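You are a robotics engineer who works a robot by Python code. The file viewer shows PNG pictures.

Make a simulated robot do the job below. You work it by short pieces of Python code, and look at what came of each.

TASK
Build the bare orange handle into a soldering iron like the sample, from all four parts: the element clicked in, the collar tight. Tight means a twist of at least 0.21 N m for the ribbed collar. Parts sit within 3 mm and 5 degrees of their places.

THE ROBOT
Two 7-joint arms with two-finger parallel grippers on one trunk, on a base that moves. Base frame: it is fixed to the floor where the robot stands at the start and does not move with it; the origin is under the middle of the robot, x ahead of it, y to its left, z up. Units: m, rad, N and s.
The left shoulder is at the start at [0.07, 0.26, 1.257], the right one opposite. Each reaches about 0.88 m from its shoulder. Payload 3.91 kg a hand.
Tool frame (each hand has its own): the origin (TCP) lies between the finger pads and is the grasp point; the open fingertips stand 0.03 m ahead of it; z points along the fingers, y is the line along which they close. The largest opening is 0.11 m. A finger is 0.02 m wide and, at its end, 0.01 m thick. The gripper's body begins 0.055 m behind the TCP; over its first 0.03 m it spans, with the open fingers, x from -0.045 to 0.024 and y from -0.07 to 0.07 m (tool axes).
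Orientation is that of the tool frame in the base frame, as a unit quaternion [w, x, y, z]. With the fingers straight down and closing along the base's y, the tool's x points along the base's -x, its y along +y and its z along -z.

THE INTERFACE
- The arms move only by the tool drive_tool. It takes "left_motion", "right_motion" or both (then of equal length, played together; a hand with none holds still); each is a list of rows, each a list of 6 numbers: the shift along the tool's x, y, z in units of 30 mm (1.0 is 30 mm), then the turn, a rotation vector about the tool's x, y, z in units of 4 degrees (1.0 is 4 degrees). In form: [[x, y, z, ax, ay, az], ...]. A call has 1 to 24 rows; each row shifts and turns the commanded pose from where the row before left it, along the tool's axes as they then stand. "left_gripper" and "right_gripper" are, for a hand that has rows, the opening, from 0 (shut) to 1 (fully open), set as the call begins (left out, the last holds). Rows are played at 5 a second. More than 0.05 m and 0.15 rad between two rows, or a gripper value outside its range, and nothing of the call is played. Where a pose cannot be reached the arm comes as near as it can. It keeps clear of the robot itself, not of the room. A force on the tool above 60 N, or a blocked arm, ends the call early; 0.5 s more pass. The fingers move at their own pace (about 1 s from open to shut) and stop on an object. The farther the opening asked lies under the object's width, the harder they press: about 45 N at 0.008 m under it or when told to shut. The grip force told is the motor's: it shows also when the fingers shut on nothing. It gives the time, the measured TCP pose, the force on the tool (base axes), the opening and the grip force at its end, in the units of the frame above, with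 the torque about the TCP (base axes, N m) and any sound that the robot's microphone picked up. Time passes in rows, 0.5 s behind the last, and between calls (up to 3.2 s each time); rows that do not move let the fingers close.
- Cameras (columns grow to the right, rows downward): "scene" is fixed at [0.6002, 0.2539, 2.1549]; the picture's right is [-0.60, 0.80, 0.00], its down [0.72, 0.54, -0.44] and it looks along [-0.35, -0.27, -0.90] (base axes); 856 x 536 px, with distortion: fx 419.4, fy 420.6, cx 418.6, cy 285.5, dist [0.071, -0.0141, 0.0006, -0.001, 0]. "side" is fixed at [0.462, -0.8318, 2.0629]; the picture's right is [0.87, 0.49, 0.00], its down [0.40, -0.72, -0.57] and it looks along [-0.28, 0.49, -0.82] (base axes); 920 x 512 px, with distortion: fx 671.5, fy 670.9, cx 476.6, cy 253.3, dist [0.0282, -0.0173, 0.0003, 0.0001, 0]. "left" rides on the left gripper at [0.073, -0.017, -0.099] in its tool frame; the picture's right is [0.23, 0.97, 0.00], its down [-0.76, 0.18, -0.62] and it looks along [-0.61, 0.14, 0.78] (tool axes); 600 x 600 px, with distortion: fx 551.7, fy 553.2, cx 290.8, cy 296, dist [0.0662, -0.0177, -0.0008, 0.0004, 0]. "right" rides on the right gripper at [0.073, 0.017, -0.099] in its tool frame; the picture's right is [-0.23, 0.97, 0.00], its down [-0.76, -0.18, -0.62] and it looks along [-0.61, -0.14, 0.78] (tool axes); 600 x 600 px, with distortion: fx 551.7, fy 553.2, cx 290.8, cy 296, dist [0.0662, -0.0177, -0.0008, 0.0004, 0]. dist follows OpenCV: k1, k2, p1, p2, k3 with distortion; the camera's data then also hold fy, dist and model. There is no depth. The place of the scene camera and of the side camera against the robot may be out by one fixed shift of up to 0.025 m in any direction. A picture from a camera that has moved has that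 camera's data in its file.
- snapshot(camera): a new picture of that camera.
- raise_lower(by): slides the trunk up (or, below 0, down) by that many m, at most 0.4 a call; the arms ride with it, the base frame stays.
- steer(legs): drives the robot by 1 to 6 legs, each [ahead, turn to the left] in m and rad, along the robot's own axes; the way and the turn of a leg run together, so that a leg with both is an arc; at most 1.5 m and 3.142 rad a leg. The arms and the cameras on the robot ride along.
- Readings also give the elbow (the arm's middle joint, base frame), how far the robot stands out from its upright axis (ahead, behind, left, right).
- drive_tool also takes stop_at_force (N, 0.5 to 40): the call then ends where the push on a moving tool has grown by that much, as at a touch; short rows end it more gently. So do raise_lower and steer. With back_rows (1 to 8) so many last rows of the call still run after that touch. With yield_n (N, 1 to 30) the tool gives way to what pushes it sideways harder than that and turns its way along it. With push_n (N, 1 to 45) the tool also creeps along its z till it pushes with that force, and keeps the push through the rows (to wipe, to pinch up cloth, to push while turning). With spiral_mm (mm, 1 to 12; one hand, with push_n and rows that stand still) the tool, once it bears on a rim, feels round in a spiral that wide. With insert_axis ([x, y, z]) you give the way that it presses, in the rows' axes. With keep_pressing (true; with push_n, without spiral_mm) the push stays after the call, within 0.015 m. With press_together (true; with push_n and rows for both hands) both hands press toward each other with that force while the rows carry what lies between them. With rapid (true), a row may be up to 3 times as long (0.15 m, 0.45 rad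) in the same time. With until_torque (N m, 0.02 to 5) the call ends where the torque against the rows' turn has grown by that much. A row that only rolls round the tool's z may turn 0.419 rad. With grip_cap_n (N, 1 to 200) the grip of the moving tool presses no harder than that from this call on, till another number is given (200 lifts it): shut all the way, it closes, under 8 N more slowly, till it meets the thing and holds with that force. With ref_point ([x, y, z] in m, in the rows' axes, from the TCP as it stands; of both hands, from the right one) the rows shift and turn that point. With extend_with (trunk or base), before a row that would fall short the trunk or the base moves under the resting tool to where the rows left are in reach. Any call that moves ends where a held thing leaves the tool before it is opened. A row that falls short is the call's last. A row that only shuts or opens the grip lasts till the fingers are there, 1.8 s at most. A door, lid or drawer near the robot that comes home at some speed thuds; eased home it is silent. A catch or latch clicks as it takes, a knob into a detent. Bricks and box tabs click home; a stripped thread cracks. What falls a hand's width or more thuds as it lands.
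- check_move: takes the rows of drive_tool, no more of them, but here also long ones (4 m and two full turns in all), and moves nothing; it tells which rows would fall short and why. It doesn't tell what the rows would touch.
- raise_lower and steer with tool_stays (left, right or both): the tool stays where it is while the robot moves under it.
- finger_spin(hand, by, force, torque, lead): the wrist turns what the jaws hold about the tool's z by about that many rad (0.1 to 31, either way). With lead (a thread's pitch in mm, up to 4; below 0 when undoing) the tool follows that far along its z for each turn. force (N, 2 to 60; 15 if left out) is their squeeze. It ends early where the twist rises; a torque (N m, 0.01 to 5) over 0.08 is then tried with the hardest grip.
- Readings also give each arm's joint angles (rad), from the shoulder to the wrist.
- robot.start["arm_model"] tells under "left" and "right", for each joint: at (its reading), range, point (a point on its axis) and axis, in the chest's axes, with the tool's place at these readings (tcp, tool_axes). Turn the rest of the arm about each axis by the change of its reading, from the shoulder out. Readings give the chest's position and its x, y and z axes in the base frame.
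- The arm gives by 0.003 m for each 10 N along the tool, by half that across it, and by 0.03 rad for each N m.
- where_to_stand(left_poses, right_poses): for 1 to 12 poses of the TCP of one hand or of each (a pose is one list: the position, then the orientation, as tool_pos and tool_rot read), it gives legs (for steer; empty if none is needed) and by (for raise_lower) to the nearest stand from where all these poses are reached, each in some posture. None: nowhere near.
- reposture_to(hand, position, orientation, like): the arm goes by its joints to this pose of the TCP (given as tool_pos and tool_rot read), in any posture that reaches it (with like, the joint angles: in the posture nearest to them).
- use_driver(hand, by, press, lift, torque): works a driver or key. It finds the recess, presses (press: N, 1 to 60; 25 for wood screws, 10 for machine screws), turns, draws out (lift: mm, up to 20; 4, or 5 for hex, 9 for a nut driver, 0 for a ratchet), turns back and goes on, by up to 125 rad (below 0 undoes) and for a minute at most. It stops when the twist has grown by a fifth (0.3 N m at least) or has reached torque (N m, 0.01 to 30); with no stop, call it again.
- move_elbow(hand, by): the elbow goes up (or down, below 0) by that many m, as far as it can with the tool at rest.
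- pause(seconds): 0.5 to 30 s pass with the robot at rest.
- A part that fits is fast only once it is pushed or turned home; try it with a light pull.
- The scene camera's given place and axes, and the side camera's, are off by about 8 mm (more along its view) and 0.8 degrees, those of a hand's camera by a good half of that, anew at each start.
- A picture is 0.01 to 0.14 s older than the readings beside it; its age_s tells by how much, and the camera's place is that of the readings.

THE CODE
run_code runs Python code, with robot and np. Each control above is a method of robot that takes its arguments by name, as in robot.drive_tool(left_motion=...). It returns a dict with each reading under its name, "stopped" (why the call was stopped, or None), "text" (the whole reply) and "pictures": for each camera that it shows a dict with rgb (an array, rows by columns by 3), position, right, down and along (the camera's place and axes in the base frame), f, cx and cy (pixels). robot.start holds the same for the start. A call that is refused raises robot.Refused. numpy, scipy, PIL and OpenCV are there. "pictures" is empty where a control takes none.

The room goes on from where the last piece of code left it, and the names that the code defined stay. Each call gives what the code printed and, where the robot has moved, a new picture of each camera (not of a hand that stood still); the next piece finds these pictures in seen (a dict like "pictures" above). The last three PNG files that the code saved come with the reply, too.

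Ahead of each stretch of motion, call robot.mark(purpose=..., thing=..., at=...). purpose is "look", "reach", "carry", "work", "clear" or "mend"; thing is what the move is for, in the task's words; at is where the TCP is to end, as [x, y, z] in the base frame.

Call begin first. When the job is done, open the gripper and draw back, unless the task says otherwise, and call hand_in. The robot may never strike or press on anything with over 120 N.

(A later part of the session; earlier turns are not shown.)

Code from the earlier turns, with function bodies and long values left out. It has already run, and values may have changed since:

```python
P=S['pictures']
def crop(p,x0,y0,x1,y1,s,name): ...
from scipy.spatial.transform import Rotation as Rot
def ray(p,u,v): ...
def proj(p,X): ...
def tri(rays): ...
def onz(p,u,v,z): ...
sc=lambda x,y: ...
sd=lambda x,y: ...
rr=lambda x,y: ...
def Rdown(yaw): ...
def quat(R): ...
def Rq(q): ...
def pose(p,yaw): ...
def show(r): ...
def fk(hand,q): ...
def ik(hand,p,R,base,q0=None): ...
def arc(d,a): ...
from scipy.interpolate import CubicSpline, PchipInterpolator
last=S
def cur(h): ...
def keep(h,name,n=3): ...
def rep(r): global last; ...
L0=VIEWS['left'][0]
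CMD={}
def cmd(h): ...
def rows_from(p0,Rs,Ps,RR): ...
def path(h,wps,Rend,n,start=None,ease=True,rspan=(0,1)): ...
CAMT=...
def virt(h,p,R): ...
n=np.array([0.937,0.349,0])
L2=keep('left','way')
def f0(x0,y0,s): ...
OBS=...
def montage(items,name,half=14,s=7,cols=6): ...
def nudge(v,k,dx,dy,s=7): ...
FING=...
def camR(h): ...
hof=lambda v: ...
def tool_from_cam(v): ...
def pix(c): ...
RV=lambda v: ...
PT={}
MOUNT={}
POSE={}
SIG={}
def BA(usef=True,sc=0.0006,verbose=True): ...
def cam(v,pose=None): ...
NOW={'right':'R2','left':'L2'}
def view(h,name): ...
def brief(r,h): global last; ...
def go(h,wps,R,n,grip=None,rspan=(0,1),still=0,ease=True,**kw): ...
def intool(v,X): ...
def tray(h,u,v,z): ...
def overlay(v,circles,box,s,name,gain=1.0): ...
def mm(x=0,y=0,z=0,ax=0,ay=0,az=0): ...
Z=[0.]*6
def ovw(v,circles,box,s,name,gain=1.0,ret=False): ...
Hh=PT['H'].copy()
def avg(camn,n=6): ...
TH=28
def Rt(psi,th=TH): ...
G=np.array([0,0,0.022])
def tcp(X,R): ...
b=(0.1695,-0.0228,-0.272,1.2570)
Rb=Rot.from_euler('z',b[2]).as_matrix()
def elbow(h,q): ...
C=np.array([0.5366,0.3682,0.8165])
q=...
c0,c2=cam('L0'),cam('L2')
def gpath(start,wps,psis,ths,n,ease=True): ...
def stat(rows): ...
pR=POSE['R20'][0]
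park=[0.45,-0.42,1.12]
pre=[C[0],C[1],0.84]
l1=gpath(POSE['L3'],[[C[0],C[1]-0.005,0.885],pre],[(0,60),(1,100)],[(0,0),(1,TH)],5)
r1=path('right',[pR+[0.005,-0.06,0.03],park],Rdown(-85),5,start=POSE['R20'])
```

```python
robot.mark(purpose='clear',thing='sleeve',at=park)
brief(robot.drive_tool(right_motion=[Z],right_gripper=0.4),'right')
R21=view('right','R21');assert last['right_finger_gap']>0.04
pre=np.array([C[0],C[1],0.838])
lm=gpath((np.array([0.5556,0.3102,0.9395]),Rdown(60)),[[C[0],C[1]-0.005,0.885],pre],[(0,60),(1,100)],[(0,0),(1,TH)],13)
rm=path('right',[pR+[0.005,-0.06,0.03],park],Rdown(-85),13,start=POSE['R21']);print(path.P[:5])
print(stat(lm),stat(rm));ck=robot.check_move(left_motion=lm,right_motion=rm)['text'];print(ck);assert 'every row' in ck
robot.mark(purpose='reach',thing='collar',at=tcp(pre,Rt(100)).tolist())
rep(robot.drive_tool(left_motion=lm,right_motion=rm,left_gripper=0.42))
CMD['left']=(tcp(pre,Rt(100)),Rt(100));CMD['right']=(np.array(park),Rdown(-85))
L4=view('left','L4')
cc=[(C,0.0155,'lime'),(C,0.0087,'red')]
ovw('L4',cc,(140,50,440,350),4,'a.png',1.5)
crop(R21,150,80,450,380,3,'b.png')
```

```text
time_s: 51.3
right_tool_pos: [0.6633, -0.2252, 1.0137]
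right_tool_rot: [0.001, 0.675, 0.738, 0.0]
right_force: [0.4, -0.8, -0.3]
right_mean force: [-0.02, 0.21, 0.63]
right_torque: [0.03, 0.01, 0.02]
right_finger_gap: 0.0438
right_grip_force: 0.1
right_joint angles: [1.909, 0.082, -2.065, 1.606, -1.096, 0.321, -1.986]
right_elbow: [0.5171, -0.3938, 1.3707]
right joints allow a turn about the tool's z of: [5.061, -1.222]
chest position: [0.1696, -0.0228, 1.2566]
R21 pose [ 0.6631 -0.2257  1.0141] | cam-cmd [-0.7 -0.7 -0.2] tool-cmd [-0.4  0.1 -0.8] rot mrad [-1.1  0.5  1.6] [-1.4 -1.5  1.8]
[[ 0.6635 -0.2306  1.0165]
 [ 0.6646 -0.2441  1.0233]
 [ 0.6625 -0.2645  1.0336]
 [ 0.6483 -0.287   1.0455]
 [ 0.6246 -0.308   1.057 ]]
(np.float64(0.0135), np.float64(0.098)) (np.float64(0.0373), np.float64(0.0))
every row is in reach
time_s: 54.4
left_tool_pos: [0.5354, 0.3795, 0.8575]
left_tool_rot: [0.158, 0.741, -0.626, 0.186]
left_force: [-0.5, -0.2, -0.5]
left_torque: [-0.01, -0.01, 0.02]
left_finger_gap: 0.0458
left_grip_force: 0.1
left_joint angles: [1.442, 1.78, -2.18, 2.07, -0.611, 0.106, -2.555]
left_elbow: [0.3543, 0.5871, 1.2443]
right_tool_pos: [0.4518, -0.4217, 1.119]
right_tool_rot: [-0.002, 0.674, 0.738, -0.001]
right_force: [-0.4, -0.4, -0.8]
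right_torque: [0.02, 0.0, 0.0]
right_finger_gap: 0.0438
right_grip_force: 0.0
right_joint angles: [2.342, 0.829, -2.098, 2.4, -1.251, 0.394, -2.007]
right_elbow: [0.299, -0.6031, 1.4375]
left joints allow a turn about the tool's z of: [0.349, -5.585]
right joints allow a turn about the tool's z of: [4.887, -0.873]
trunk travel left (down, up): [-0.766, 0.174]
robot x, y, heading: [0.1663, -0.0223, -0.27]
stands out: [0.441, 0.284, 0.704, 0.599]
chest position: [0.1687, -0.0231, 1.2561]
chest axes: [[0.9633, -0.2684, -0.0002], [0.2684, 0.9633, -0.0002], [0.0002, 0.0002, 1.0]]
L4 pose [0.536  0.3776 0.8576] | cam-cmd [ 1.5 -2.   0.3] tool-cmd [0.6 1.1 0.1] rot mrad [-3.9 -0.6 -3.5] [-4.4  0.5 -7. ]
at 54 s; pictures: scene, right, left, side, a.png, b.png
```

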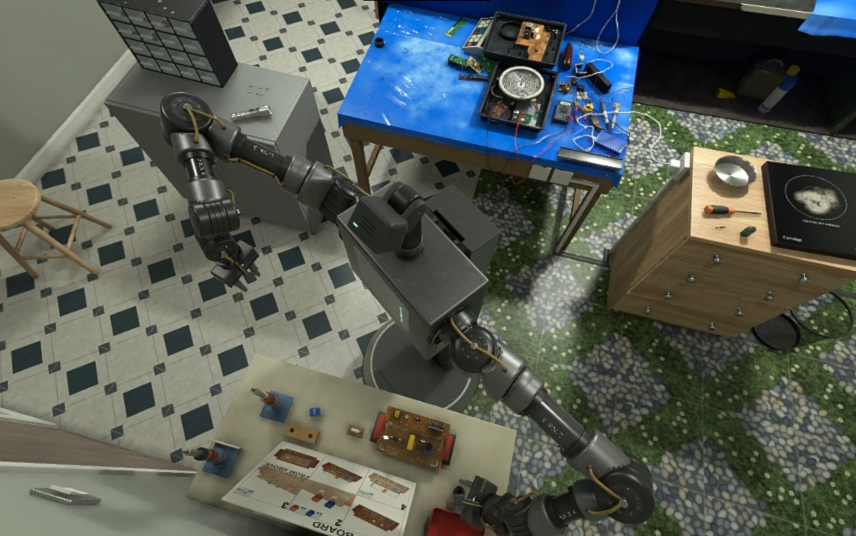

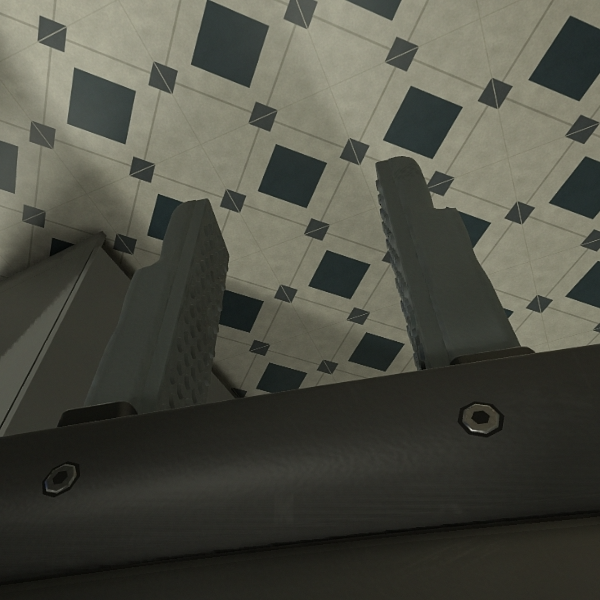

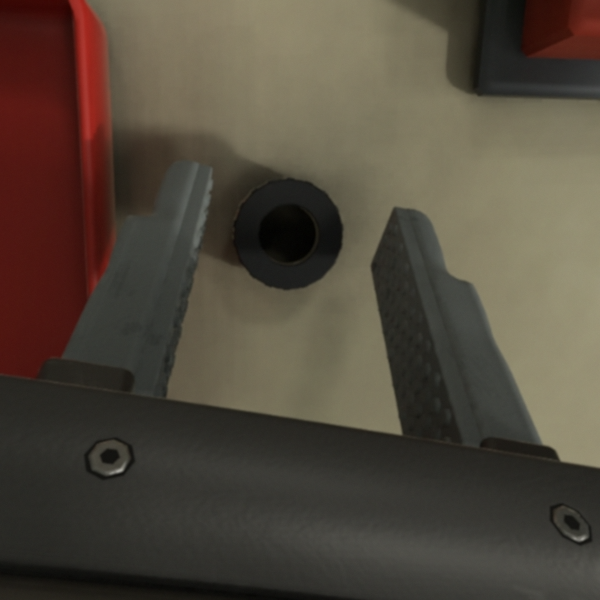

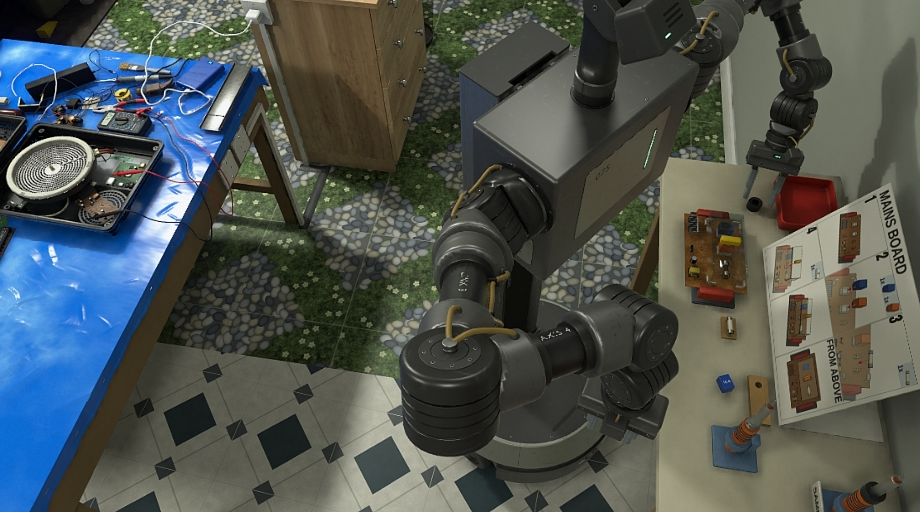

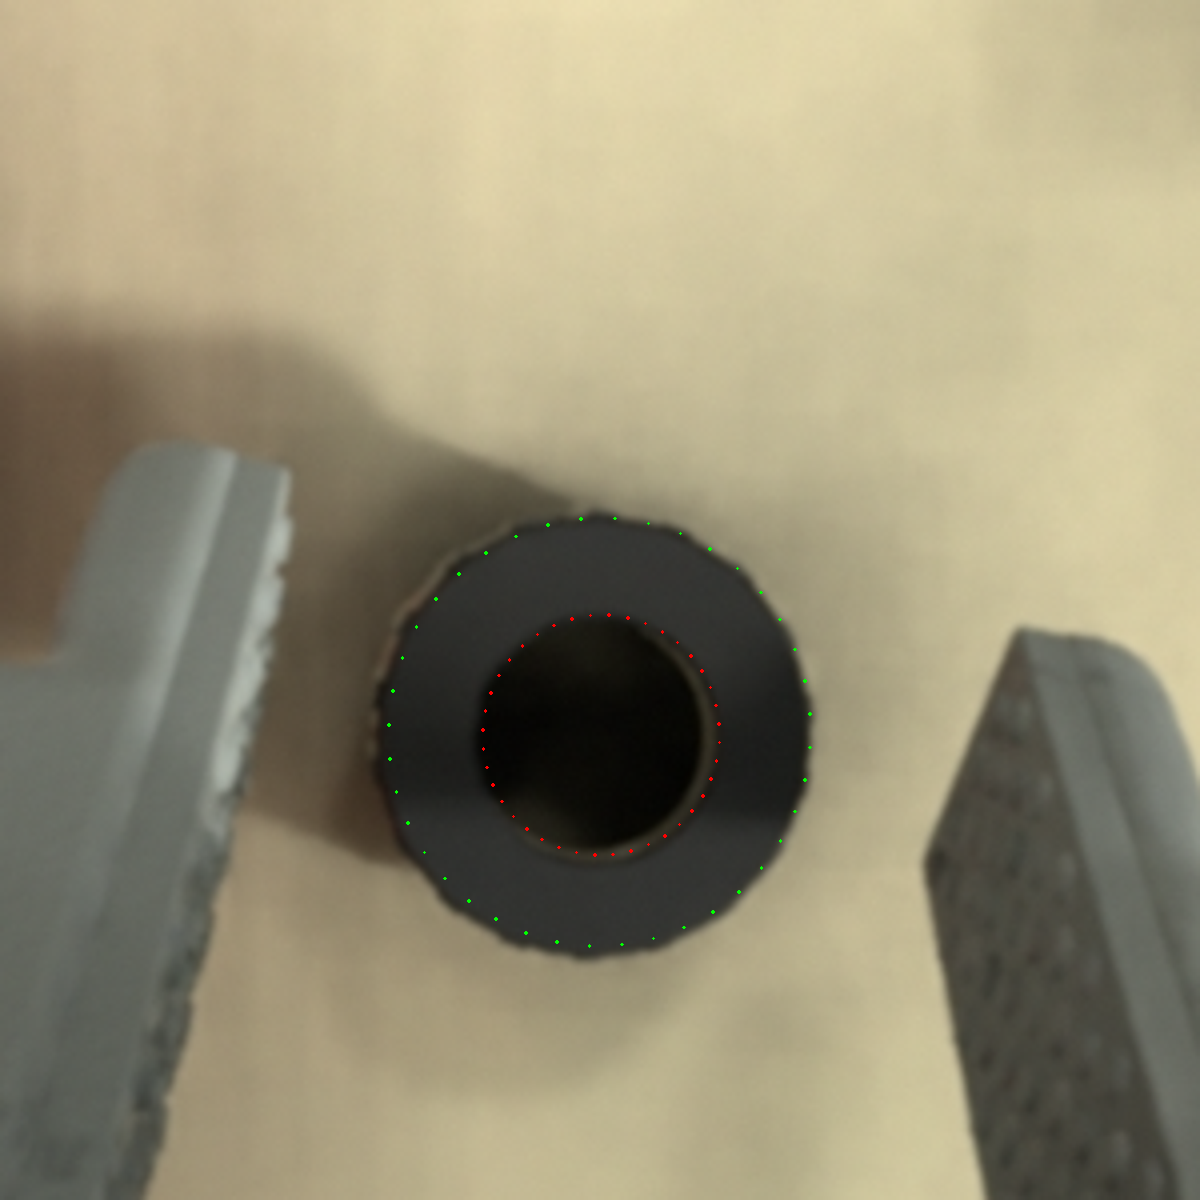

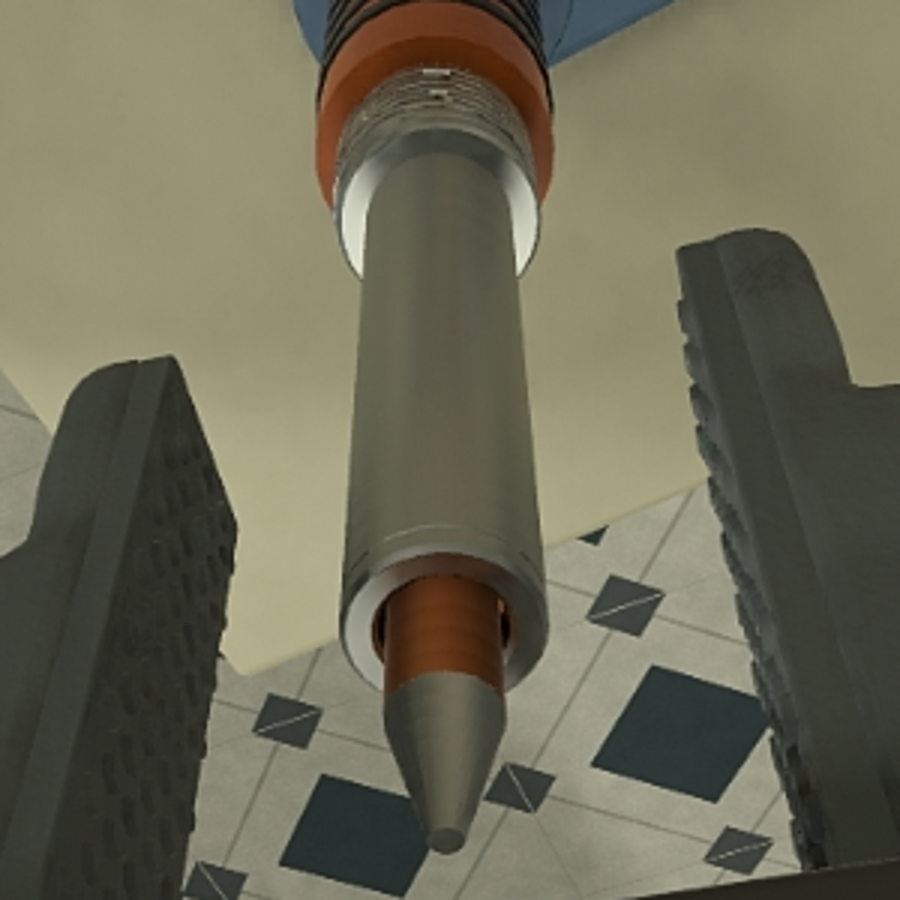

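```python
l4=f0(140,50,4)
OBS['L2']['C']=(373,210.3);OBS['L4']={'C':l4(595,736)};SIG['C']=0.5
FING['left']+=[(0.0458,1,-1,*l4(293,467)),(0.0458,1,1,*l4(1019,626)),(0.0458,-1,1,*l4(921,866))]
BA(True,sc=0.0007,verbose=False)
C=PT['C'].copy();p,R=POSE['L4'];print(C,'G',p+R@G,(MOUNT['left'][0]-CAMT['left'][0])*1e3)
def ggo(X,psi,n,psi0=None,wps=(),**kw):
    rows=gpath(POSE[NOW['left']],[*wps,X],[(0,psi if psi0 is None else psi0),(1,psi)],[(0,TH),(1,TH)],n)
    CMD['left']=(tcp(X,Rt(psi)),Rt(psi))
    brief(robot.drive_tool(left_motion=rows,**kw),'left')
X=np.array([C[0],C[1],0.8132])
robot.mark(purpose='reach',thing='collar',at=tcp(X,Rt(100)).tolist())
ggo(X,100,5,stop_at_force=3)
L5=view('left','L5');p,R=POSE['L5'];print('G',p+R@G)
cc=[(C,0.016,'lime'),(C,0.0087,'red')]
ovw('L5',cc,(140,50,440,350),4,'a.png',1.5)
```

```text
[0.5366 0.3691 0.8144] G [0.5374 0.368  0.8383] [ 0.0369 -1.4332  1.8543]
time_s: 56.1
left_tool_pos: [0.5363, 0.3805, 0.8321]
left_tool_rot: [0.156, 0.744, -0.622, 0.186]
left_force: [-0.3, 0.6, -1.0]
left_torque: [0.0, 0.01, 0.0]
left_finger_gap: 0.0458
left_grip_force: 0.0
left_joint angles: [1.283, 1.709, -2.175, 2.016, -0.447, 0.106, -2.564]
left_elbow: [0.3758, 0.5813, 1.2464]
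left joints allow a turn about the tool's z of: [0.349, -5.585]
chest position: [0.1697, -0.0231, 1.2565]
L5 pose [0.5359 0.3794 0.8332] | cam-cmd [ 0.9 -0.7  1.3] tool-cmd [ 1.5  1.2 -0.5] rot mrad [-2.5  1.   4.5] [-2.   0.4  3.4]
G [0.5377 0.3692 0.8138]
at 56 s; pictures: scene, left, side, a.png
```

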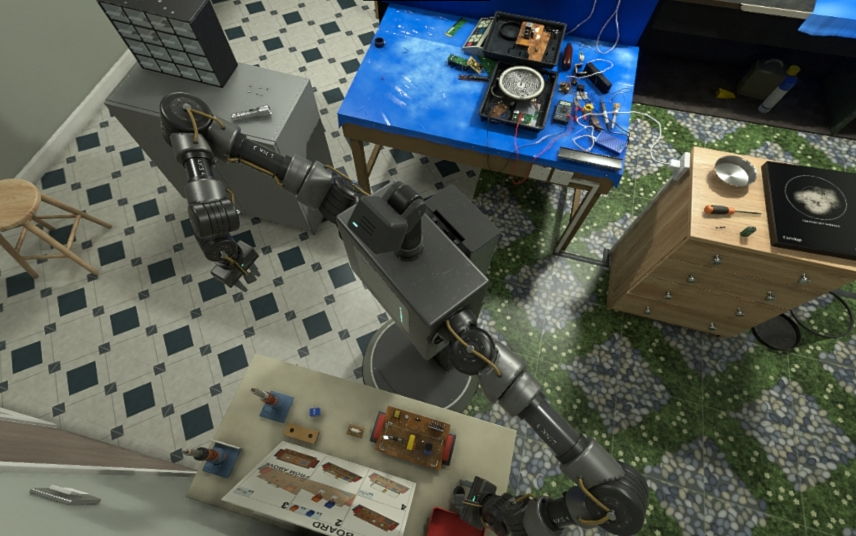

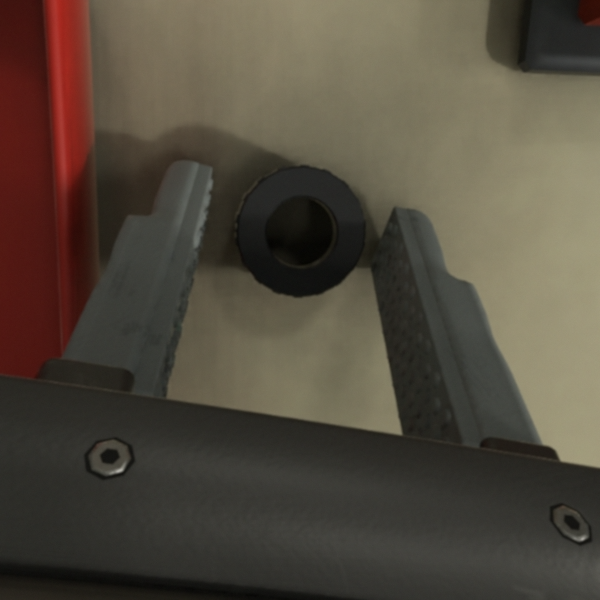

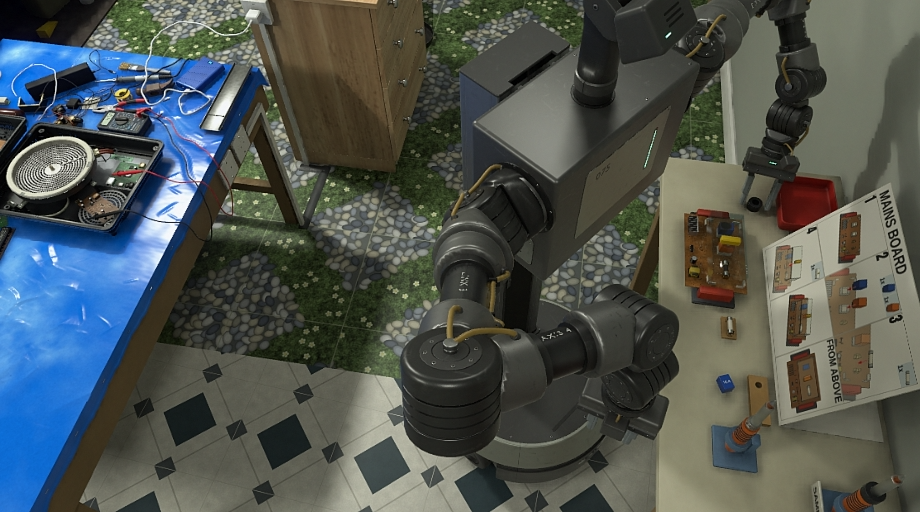

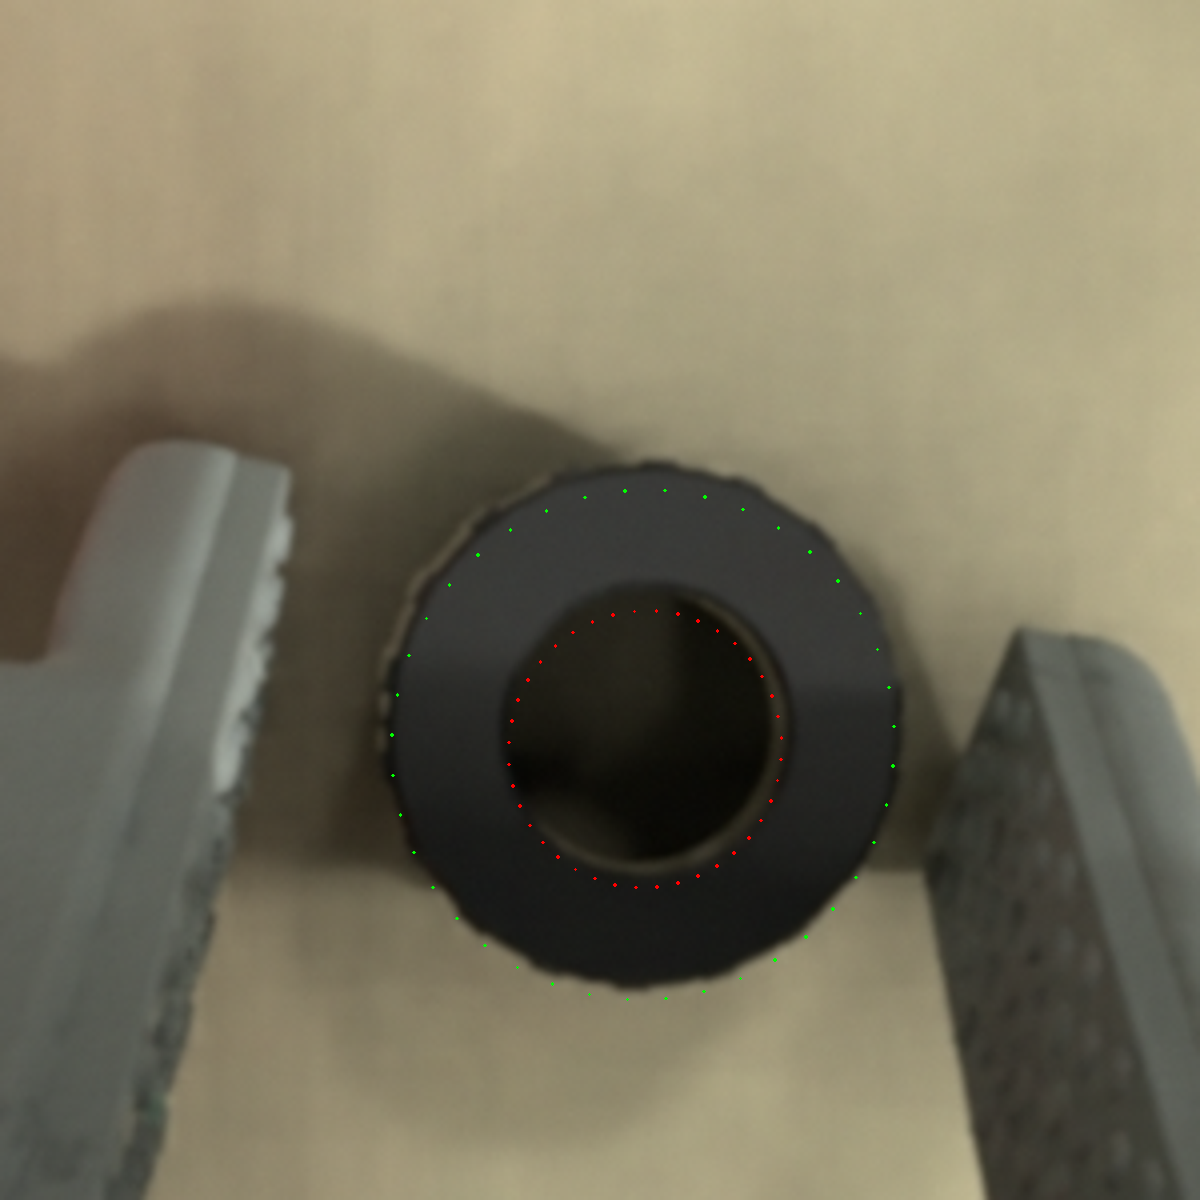

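```python
OBS['L5']={'C':l4(646,726)}
BA(True,sc=0.0007,verbose=False);print(PT['C'],intool('L5',PT['C'])-G)
brief(robot.drive_tool(left_motion=[Z,Z],left_gripper=0,grip_cap_n=20),'left')
L6=view('left','L6');p,R=POSE['L6'];print('G',p+R@G)
ovw('L6',[],(140,50,440,350),4,'a.png',1.5)
Hh=PT['H'].copy()
Xh=np.array([Hh[0],Hh[1],1.068])
w=[[C[0],C[1],0.93],[0.60,0.28,1.02],[0.62,0.0,1.085],[Hh[0]-0.003,Hh[1]+0.02,1.085],Xh]
lm=gpath(POSE['L6'],w,[(0,100),(0.42,100),(1,180)],[(0,TH),(1,TH)],24)
print(stat(lm))
for X,Rr in zip(gpath.P,gpath.R):
    pts=[tcp(X,Rr)+Rr@np.array(c) for c in [(x,y,-0.055) for x in(-.045,.024) for y in(-.07,.07)]+[(x,y,0.03) for x in(-.016,.016) for y in(-.03,.03)]+[(0.1,y,-0.1) for y in(-.04,.01)]]
    print(X,'board gap',round(min(min(0.638+0.62*(q[2]-0.807),0.845)-q@n for q in pts),3))
print(robot.check_move(left_motion=lm)['text'])
```

```text
[0.5369 0.3685 0.8153] [ 0.0019  0.0007 -0.0007]
time_s: 57.4
left_tool_pos: [0.5346, 0.3795, 0.8324]
left_tool_rot: [0.154, 0.745, -0.623, 0.184]
left_force: [0.4, 0.7, 0.3]
left_mean force: [-0.15, 0.01, 0.23]
left_torque: [0.01, -0.03, -0.04]
left_finger_gap: 0.0308
left_grip_force: 17.0
left_joint angles: [1.283, 1.705, -2.173, 2.018, -0.452, 0.099, -2.559]
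left_elbow: [0.3787, 0.5807, 1.2468]
left joints allow a turn about the tool's z of: [0.349, -5.585]
chest position: [0.1693, -0.0229, 1.2565]
L6 pose [0.5354 0.3793 0.832 ] | cam-cmd [ 1.1 -0.2 -0.8] tool-cmd [-0.2  0.2 -0.2] rot mrad [2.4 3.  4.7] [4.2 0.9 3.3]
G [0.5372 0.3692 0.8126]
(np.float64(0.0477), np.float64(0.161))
[0.5372 0.3692 0.8165] board gap -0.042
[0.5371 0.3692 0.8276] board gap -0.035
[0.537  0.3692 0.8454] board gap -0.023
[0.5372 0.3688 0.8691] board gap -0.009
[0.539  0.3661 0.898 ] board gap 0.008
[0.5455 0.3567 0.9295] board gap 0.025
[0.5586 0.3383 0.9595] board gap 0.038
[0.5758 0.3122 0.9859] board gap 0.047
[0.5893 0.2768 1.0074] board gap 0.06
[0.5987 0.2358 1.0249] board gap 0.076
[0.6052 0.1915 1.0392] board gap 0.095
[0.6096 0.1457 1.0512] board gap 0.116
[0.6132 0.0993 1.0614] board gap 0.141
[0.6175 0.0534 1.0701] board gap 0.165
[0.6227 0.0086 1.077 ] board gap 0.182
[ 0.6286 -0.0344  1.0818] board gap 0.197
[ 0.6352 -0.0748  1.0844] board gap 0.206
[ 0.6422 -0.1118  1.085 ] board gap 0.213
[ 0.6487 -0.1448  1.0846] board gap 0.219
[ 0.6543 -0.1733  1.0835] board gap 0.225
[ 0.6588 -0.1965  1.0813] board gap 0.229
[ 0.6619 -0.2134  1.0768] board gap 0.231
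[ 0.6633 -0.2224  1.0705] board gap 0.23
[ 0.6638 -0.2253  1.068 ] board gap 0.23
left hand would fall short: row 14, 16, 17, 18, 19, 20, 21, 22, 23, 24 (row 14: joint 2, 4 at its end (1 is at the shoulder); short by 0.045 m and 0.105 rad; another posture of the arm reaches the last pose; with extend_with the robot looks for a place from which the rows are in reach)
at 57 s; pictures: scene, left, side, a.png
```

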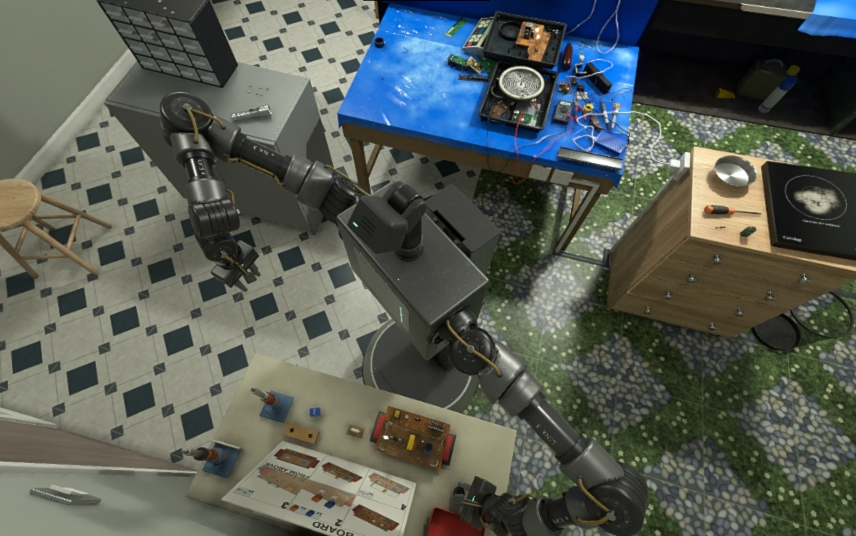

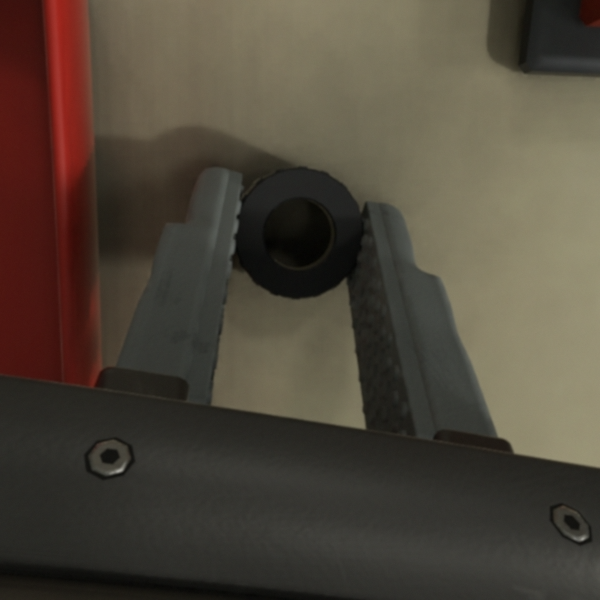

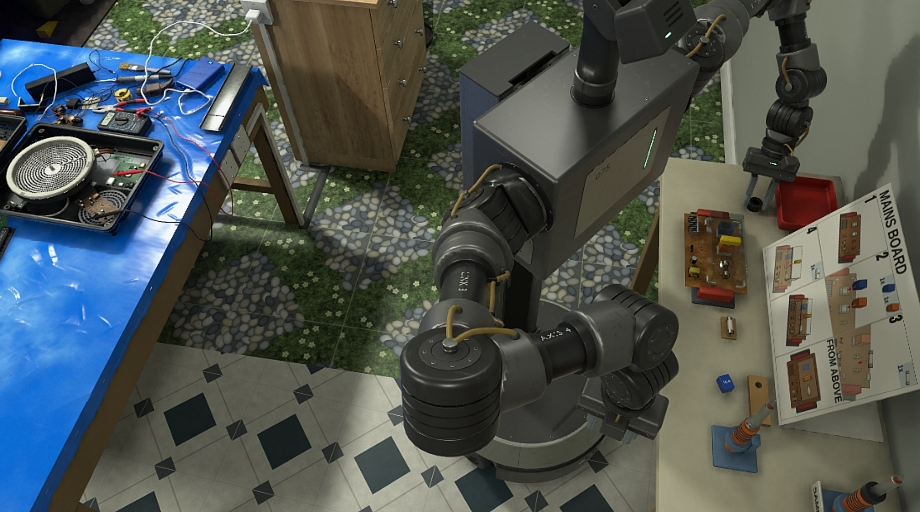

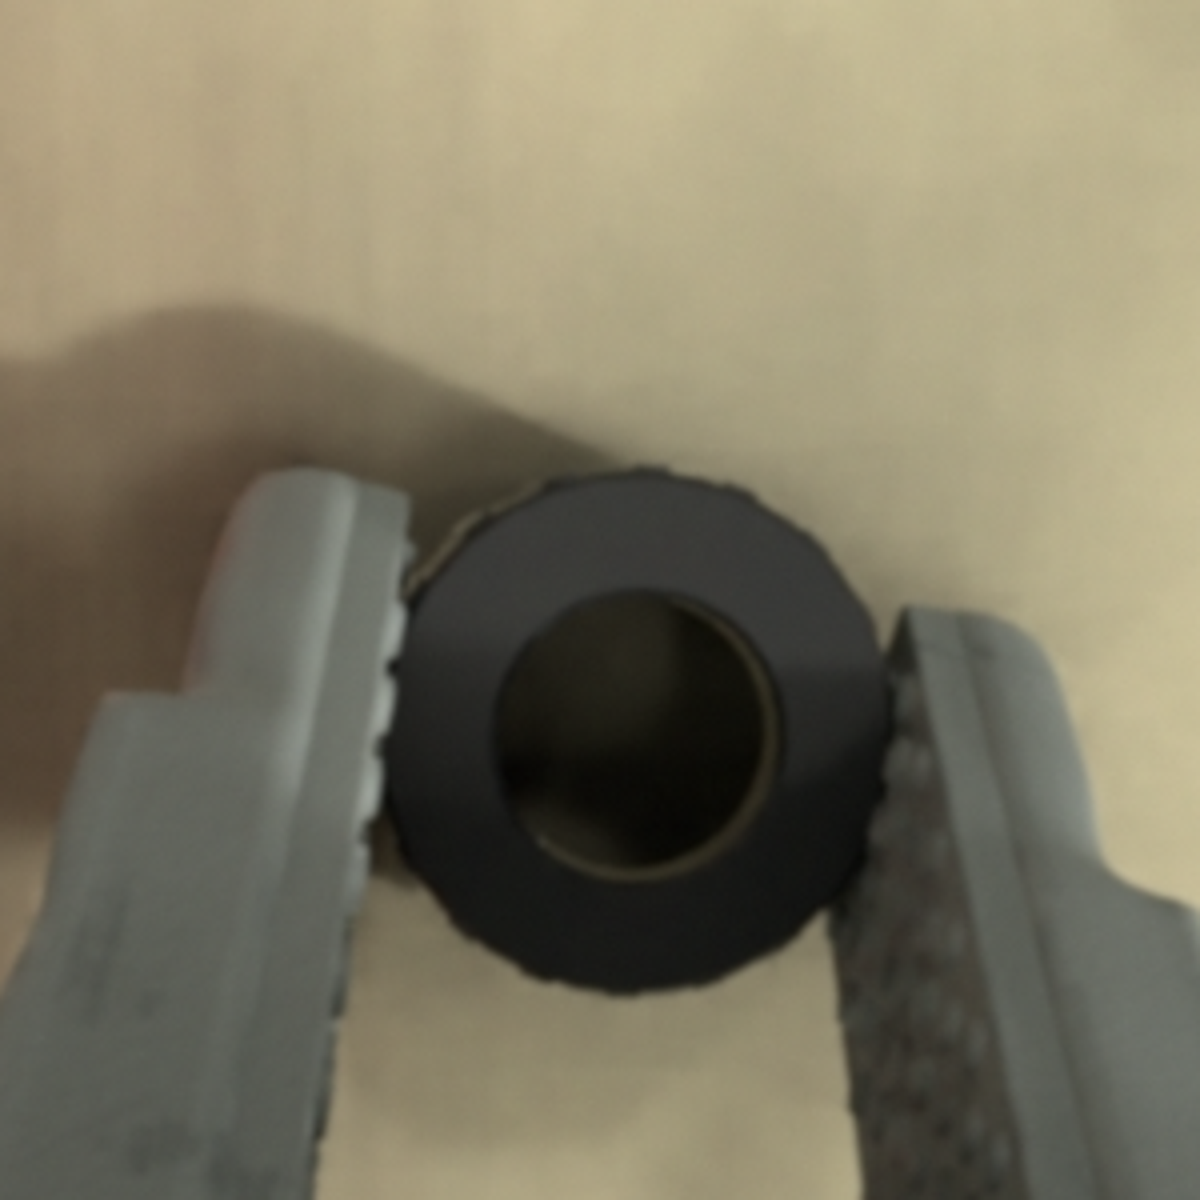

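```python
tv=np.array([-0.349,0.937,0])
def gaps():
    g=[];k=[]
    for X,Rr in zip(gpath.P,gpath.R):
        pts=[tcp(X,Rr)+Rr@np.array(c) for c in [(x,y,-0.055) for x in(-.045,.024) for y in(-.07,.07)]+[(x,y,0.035) for x in(-.018,.018) for y in(-.03,.03)]+[(0.1,y,-0.1) for y in(-.04,.01)]]
        g+=[max(min(0.638+0.62*(q[2]-0.807),0.845)-q@n,q@tv-0.03) for q in pts]
        k+=[max(q[2]-0.905,q@tv-0.10,q@n-0.60,-0.15-q@tv) for q in pts]
    return round(min(g),3),round(min(k),3)
tail=[[Hh[0]-0.003,Hh[1]+0.02,1.085],Xh]
cands={
'a':([[C[0],C[1],0.90],[0.575,0.29,0.97],[0.63,0.05,1.04]]+tail,[(0,100),(0.38,95),(1,170)],[(0,TH),(1,TH)]),
'b':([[C[0],C[1],0.90],[0.575,0.29,0.97],[0.63,0.05,1.04]]+tail,[(0,100),(0.35,100),(1,175)],[(0,TH),(0.25,8),(0.6,14),(1,TH)]),
'c':([[C[0],C[1],0.89],[0.565,0.30,0.95],[0.62,0.05,0.99]]+tail,[(0,100),(0.3,100),(1,180)],[(0,TH),(0.2,12),(0.6,18),(1,TH)]),
'd':([[C[0],C[1],0.89],[0.565,0.30,0.95],[0.62,0.05,0.99]]+tail,[(0,100),(0.3,100),(1,180)],[(0,TH),(1,TH)]),
'e':([[C[0],C[1],0.89],[0.565,0.30,0.95],[0.64,0.05,1.01]]+tail,[(0,100),(0.3,100),(1,180)],[(0,TH),(0.18,2),(0.5,8),(1,TH)]),
}
for k_,(w,ps,ts) in cands.items():
    lm=gpath(POSE['L6'],w,ps,ts,24)
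    print(k_,stat(lm),gaps(),robot.check_move(left_motion=lm)['text'])
```

```text
a (np.float64(0.0455), np.float64(0.144)) (np.float64(0.054), np.float64(0.018)) every row is in reach
b (np.float64(0.045), np.float64(0.144)) (np.float64(0.053), np.float64(0.017)) every row is in reach
c (np.float64(0.0444), np.float64(0.145)) (np.float64(0.053), np.float64(0.012)) every row is in reach
d (np.float64(0.0449), np.float64(0.143)) (np.float64(0.052), np.float64(0.011)) every row is in reach
e (np.float64(0.0443), np.float64(0.148)) (np.float64(0.05), np.float64(0.014)) every row is in reach
at 57 s; pictures: scene, side
```

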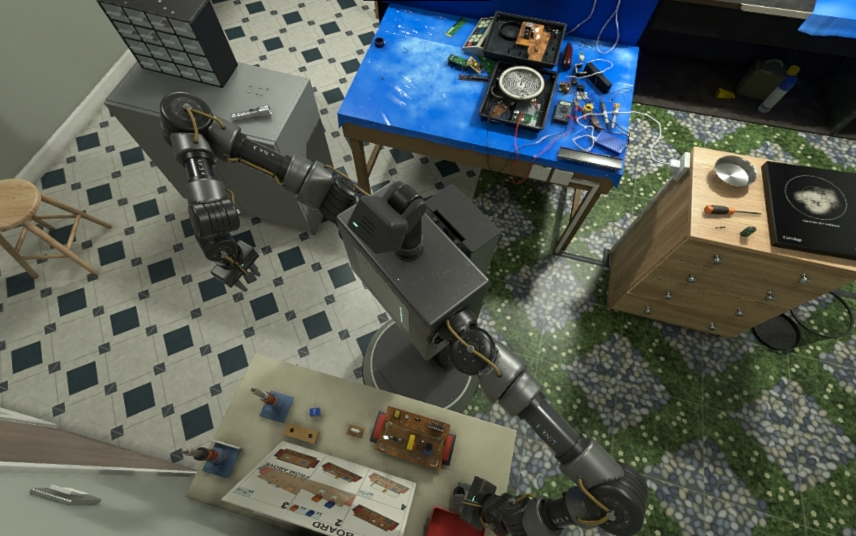

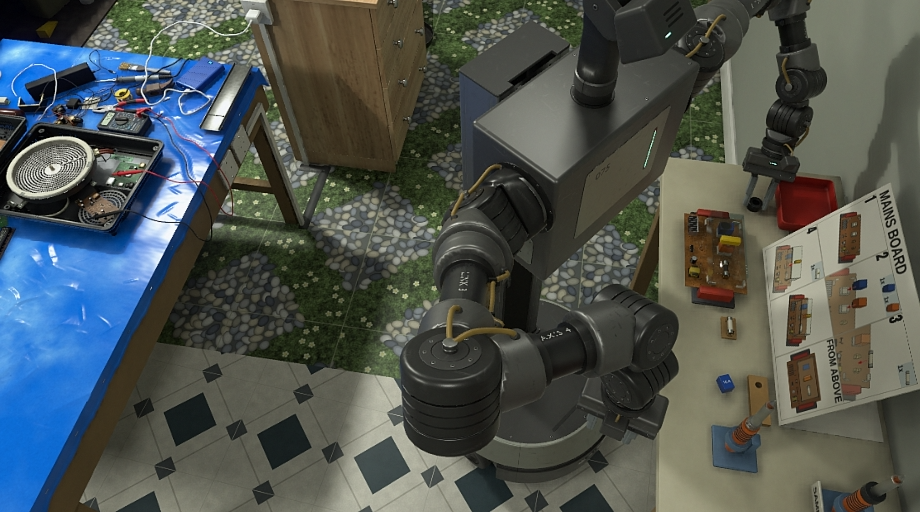

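```python
w,ps,ts=cands['b'];ps=[(0,100),(0.3,100),(1,180)]
lm=gpath(POSE['L6'],w,ps,ts,24);print(stat(lm),gaps(),gpath.P[-7:])
assert gpath.P[-6:,2].min()>1.066 and stat(lm)[1]<0.15
ck=robot.check_move(left_motion=lm)['text'];assert 'every row' in ck,ck
robot.mark(purpose='carry',thing='collar',at=tcp(Xh,Rt(180)).tolist())
CMD['left']=(tcp(Xh,Rt(180)),Rt(180))
brief(robot.drive_tool(left_motion=lm),'left')
L7=view('left','L7');p,R=POSE['L7'];print('G',p+R@G)
ic=[([*Hh[:2],1.040],0.001,'red'),([*Hh[:2],1.027],0.0043,'yellow'),([*Hh[:2],1.017],0.008,'lime')]
ovw('L7',ic,(200,130,400,330),6,'a.png',1.5)
c=cam('L7')
for k in ('p1','p2','p3','p4','k1','k2','k3','Eb','r1','r2','r3','r4','tc'):print(k,proj(c,PT[k]).round(1))
```

```text
(np.float64(0.045), np.float64(0.146)) (np.float64(0.053), np.float64(0.017)) [[ 0.65   -0.1158  1.069 ]
 [ 0.6538 -0.1474  1.0737]
 [ 0.6572 -0.1747  1.0771]
 [ 0.6599 -0.1972  1.0785]
 [ 0.6621 -0.2138  1.0762]
 [ 0.6633 -0.2225  1.0704]
 [ 0.6638 -0.2253  1.068 ]]
time_s: 64.2
left_tool_pos: [0.652, -0.2233, 1.0865]
left_tool_rot: [0.002, 0.97, 0.003, 0.242]
left_force: [0.1, -0.2, 0.0]
left_torque: [-0.01, 0.02, 0.0]
left_finger_gap: 0.0308
left_grip_force: 17.3
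left_joint angles: [2.108, -0.319, -1.997, 1.593, -1.241, 0.089, 0.579]
left_elbow: [0.5664, -0.0129, 1.4239]
left joints allow a turn about the tool's z of: [0.524, -2.443]
chest position: [0.1696, -0.0231, 1.256]
L7 pose [ 0.6527 -0.224   1.0873] | cam-cmd [-0.3  0.8  0.4] tool-cmd [-1.4  2.  -0.9] rot mrad [-6.1 -2.3  5.9] [-5.3 -0.3  4.9]
G [ 0.663  -0.2241  1.0679]
p1 [207.6 254.8]
p2 [314. 239.]
p3 [188.4 141. ]
p4 [301.  126.6]
k1 [164.9 151.7]
k2 [ 13.8 171.8]
k3 [ -2.4 115.9]
Eb [129.6 128.2]
r1 [ 79.8 216.3]
r2 [ 42.7 238.7]
r3 [ 61.2 265.4]
r4 [ 99.  243.2]
tc [457.4 340.7]
at 64 s; pictures: scene, left, side, a.png
```

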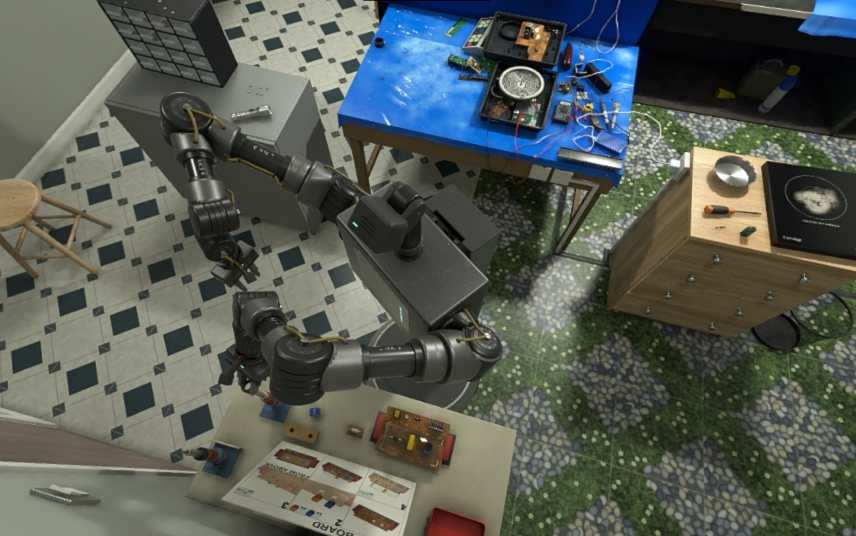

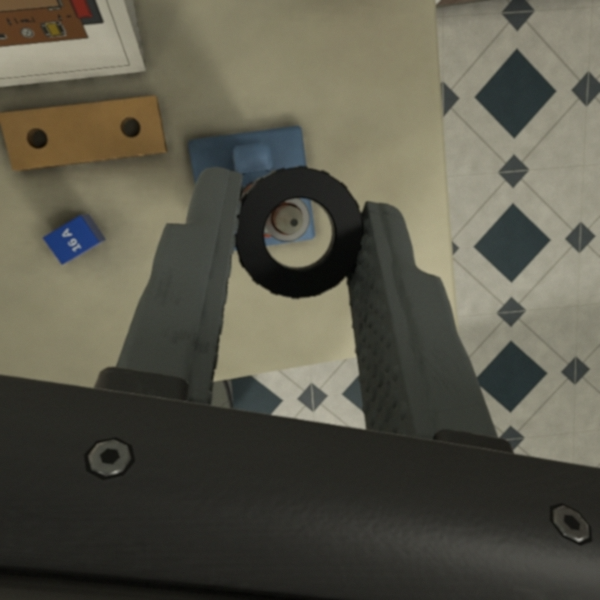

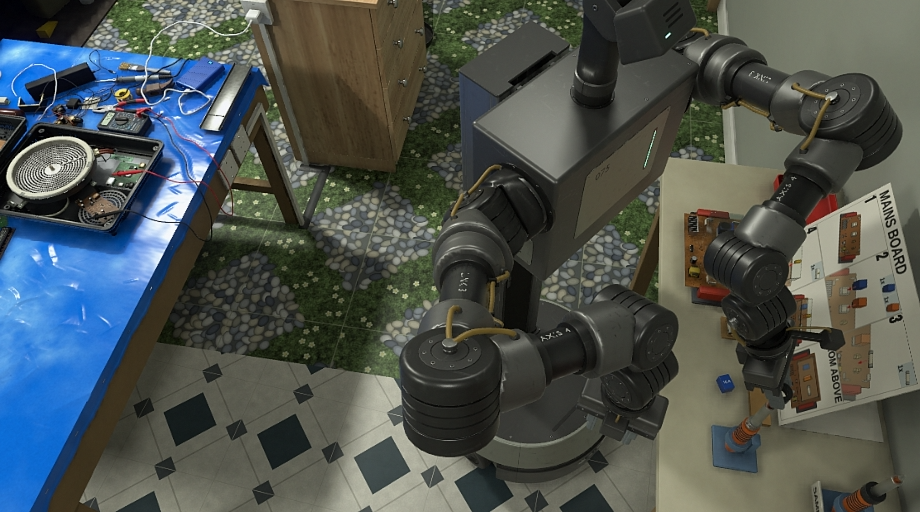

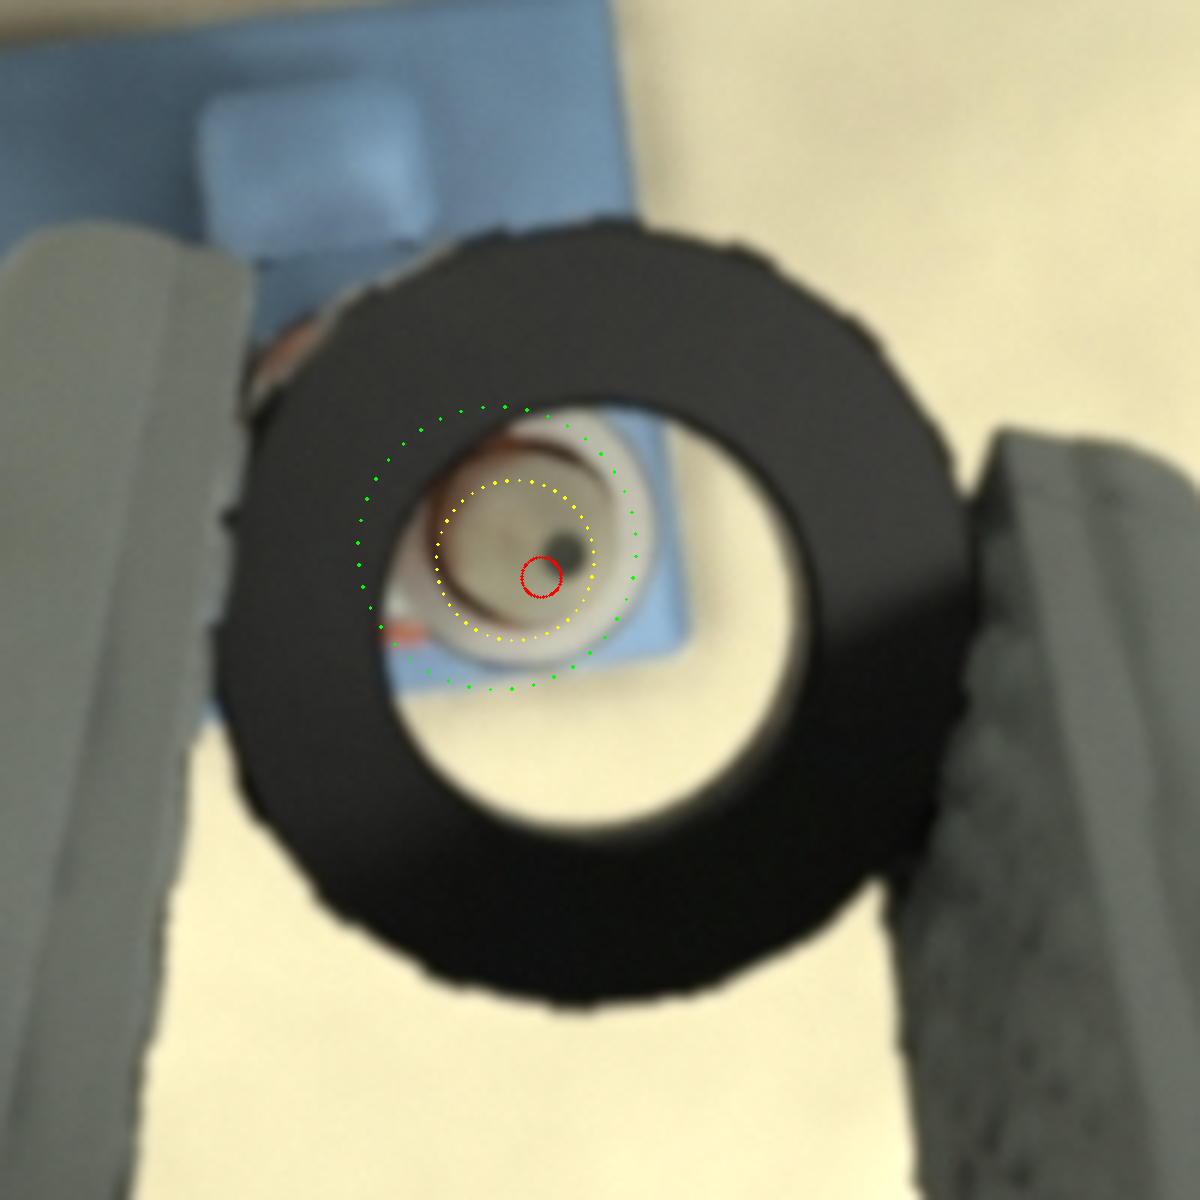

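```python
l7=f0(200,130,6);a21=f0(150,80,3)
OBS['L7']={'TT':l7(565,553),'ST':l7(517,527),'p2':l7(693,655),'p3':(189,140),'p4':(301.5,125.5),'k1':(165.5,151.5),'k2':(13.5,170.5),'Eb':(130,127.5),'r2':(43,238.5),'r3':(61.5,265),'r4':(99,242.5)}
OBS['R21']={'TT':a21(446,841),'ST':a21(443,627)}
montage([('L7',k,uv) for k,uv in OBS['L7'].items()]+[('R21',k,uv) for k,uv in OBS['R21'].items()],'b.png')
BA(True,sc=0.0007)
print('ST',PT['ST'],'TT',PT['TT'],'H',PT['H'])
p,R=POSE['L7'];g=p+R@G;print('G',g,Rot.from_matrix(R@Rt(180).T).as_rotvec()*1e3)
ct=onz(cam('L7'),*l7(598,615),g[2]+0.003);print('collar top',ct,'in tool',intool('L7',ct)-G)
ovw('L7',[(ct,0.016,'cyan'),(ct,0.0092,'cyan'),(PT['ST'],0.008,'lime')],(200,130,400,330),6,'a.png',1.5)
```

```text
R0 dcam [ 0.5  0.2 -0.8] dtool [-0.4  0.2  1.3] rms 0.35 {}
R1 dcam [ 0.1  0.8 -0.2] dtool [ 0.4 -0.4  0.3] rms 0.36 {}
R2 dcam [-0.5  0.9 -0.6] dtool [-0.4 -0.4 -0.4] rms 0.48 {'p1': [-0.9, -0.1], 'p3': [0.6, 1.7]}
L1 dcam [0.1 0.9 0. ] dtool [-0.2 -0.7  0. ] rms 0.52 {'T': [0.3, -1.0], 'k1': [-1.1, 0.7]}
L0 dcam [0.2 0.7 1.3] dtool [ 0.1 -0.7 -0.9] rms 0.12 {}
L2 dcam [-0.8 -0.1  0.3] dtool [ 1.5 -0.3 -0.6] rms 0.01 {}
R3 dcam [ 0.4 -0.1 -0.8] dtool [-0.4  0.3  0.1] rms 0.27 {}
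R4 dcam [-0.8  0.7  0.3] dtool [0.6 0.2 0.2] rms 0.19 {}
R6 dcam [1.2 0.6 0.2] dtool [-0.4 -0.7 -0.1] rms 0.06 {}
R5 dcam [-0.7  0.2 -0.4] dtool [ 0.2 -0.9  0.3] rms 0.33 {}
R12 dcam [ 0.5 -0.3 -1.2] dtool [-0.3  0.4  1. ] rms 0.12 {}
R11 dcam [-0.4  0.   0. ] dtool [ 0.1 -0.7  0.3] rms 0.07 {}
R14 dcam [ 0.3 -0.2 -0.3] dtool [ 0.3 -0.1  0.4] rms 0.1 {}
R17 dcam [ 0.2  0.  -0.8] dtool [-0.3 -0.2  1.8] rms 0.33 {}
R16 dcam [-0.5 -0.2 -0.5] dtool [-0.5  0.5  0.4] rms 0.07 {}
R19 dcam [ 0.  -0.6 -0.5] dtool [ 0.4 -0.2  0.8] rms 0.17 {}
L4 dcam [-0.4  1.3 -0.1] dtool [ 0.5 -1.9  0.1] rms 0.01 {}
L5 dcam [-0.1  1.5 -0.8] dtool [-0.7 -0.4  1. ] rms 0.03 {}
L7 dcam [-1.2  0.7 -0.8] dtool [-0.1 -0.5  0.5] rms 0.21 {}
R21 dcam [ 1.4  0.3 -0.3] dtool [ 1.1 -0.5  0.3] rms 0.09 {}
right fing [[0.0, -0.1], [-0.3, 0.4], [0.2, 0.5], [0.0, -0.4], [0.4, -0.5], [-0.6, -0.3], [-0.5, 0.3]]
left fing [[-0.6, -0.2], [0.9, 0.3], [0.5, -0.2], [0.2, -0.1], [0.0, 0.5], [0.5, 0.4], [-1.0, -0.5], [-0.3, -0.8]]
mount [ 2.5 -0.8 -4.7  4.6 -1.9 -2.2 -0.2 -1.3  1.3  3.   1.  -2.  -0.3  0.6
 -0.7] 
sd [0.3 0.2 0.8 1.2 1.3 1.2 0.4 0.2 0.8 1.3 1.5 1.4 0.1 0.1 0.7] cost 92.6496156340751
{'C': [0.5368, 0.3688, 0.8151], 'E': [0.6942, -0.1348, 0.8749], 'ET': [0.6637, -0.2253, 1.0052], 'Eb': [0.6942, -0.1348, 0.8131], 'H': [0.6637, -0.2254, 0.9447], 'ST': [0.6643, -0.2257, 1.0187], 'Sl': [0.5486, -0.1416, 0.8733], 'T': [0.674, -0.0786, 0.8761], 'TT': [0.6643, -0.2259, 1.0412], 'k1': [0.6845, -0.1595, 0.812], 'tc': [0.5913, -0.4043, 0.8004]}
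ST [ 0.6643 -0.2257  1.0187] TT [ 0.6643 -0.2259  1.0412] H [ 0.6637 -0.2254  0.9447]
G [ 0.6623 -0.2239  1.0676] [-5.8056 -1.6248  5.3849]
collar top [ 0.6631 -0.224   1.0706] in tool [ 0.0021  0.0001 -0.0023]
at 64 s; pictures: b.png, a.png
```

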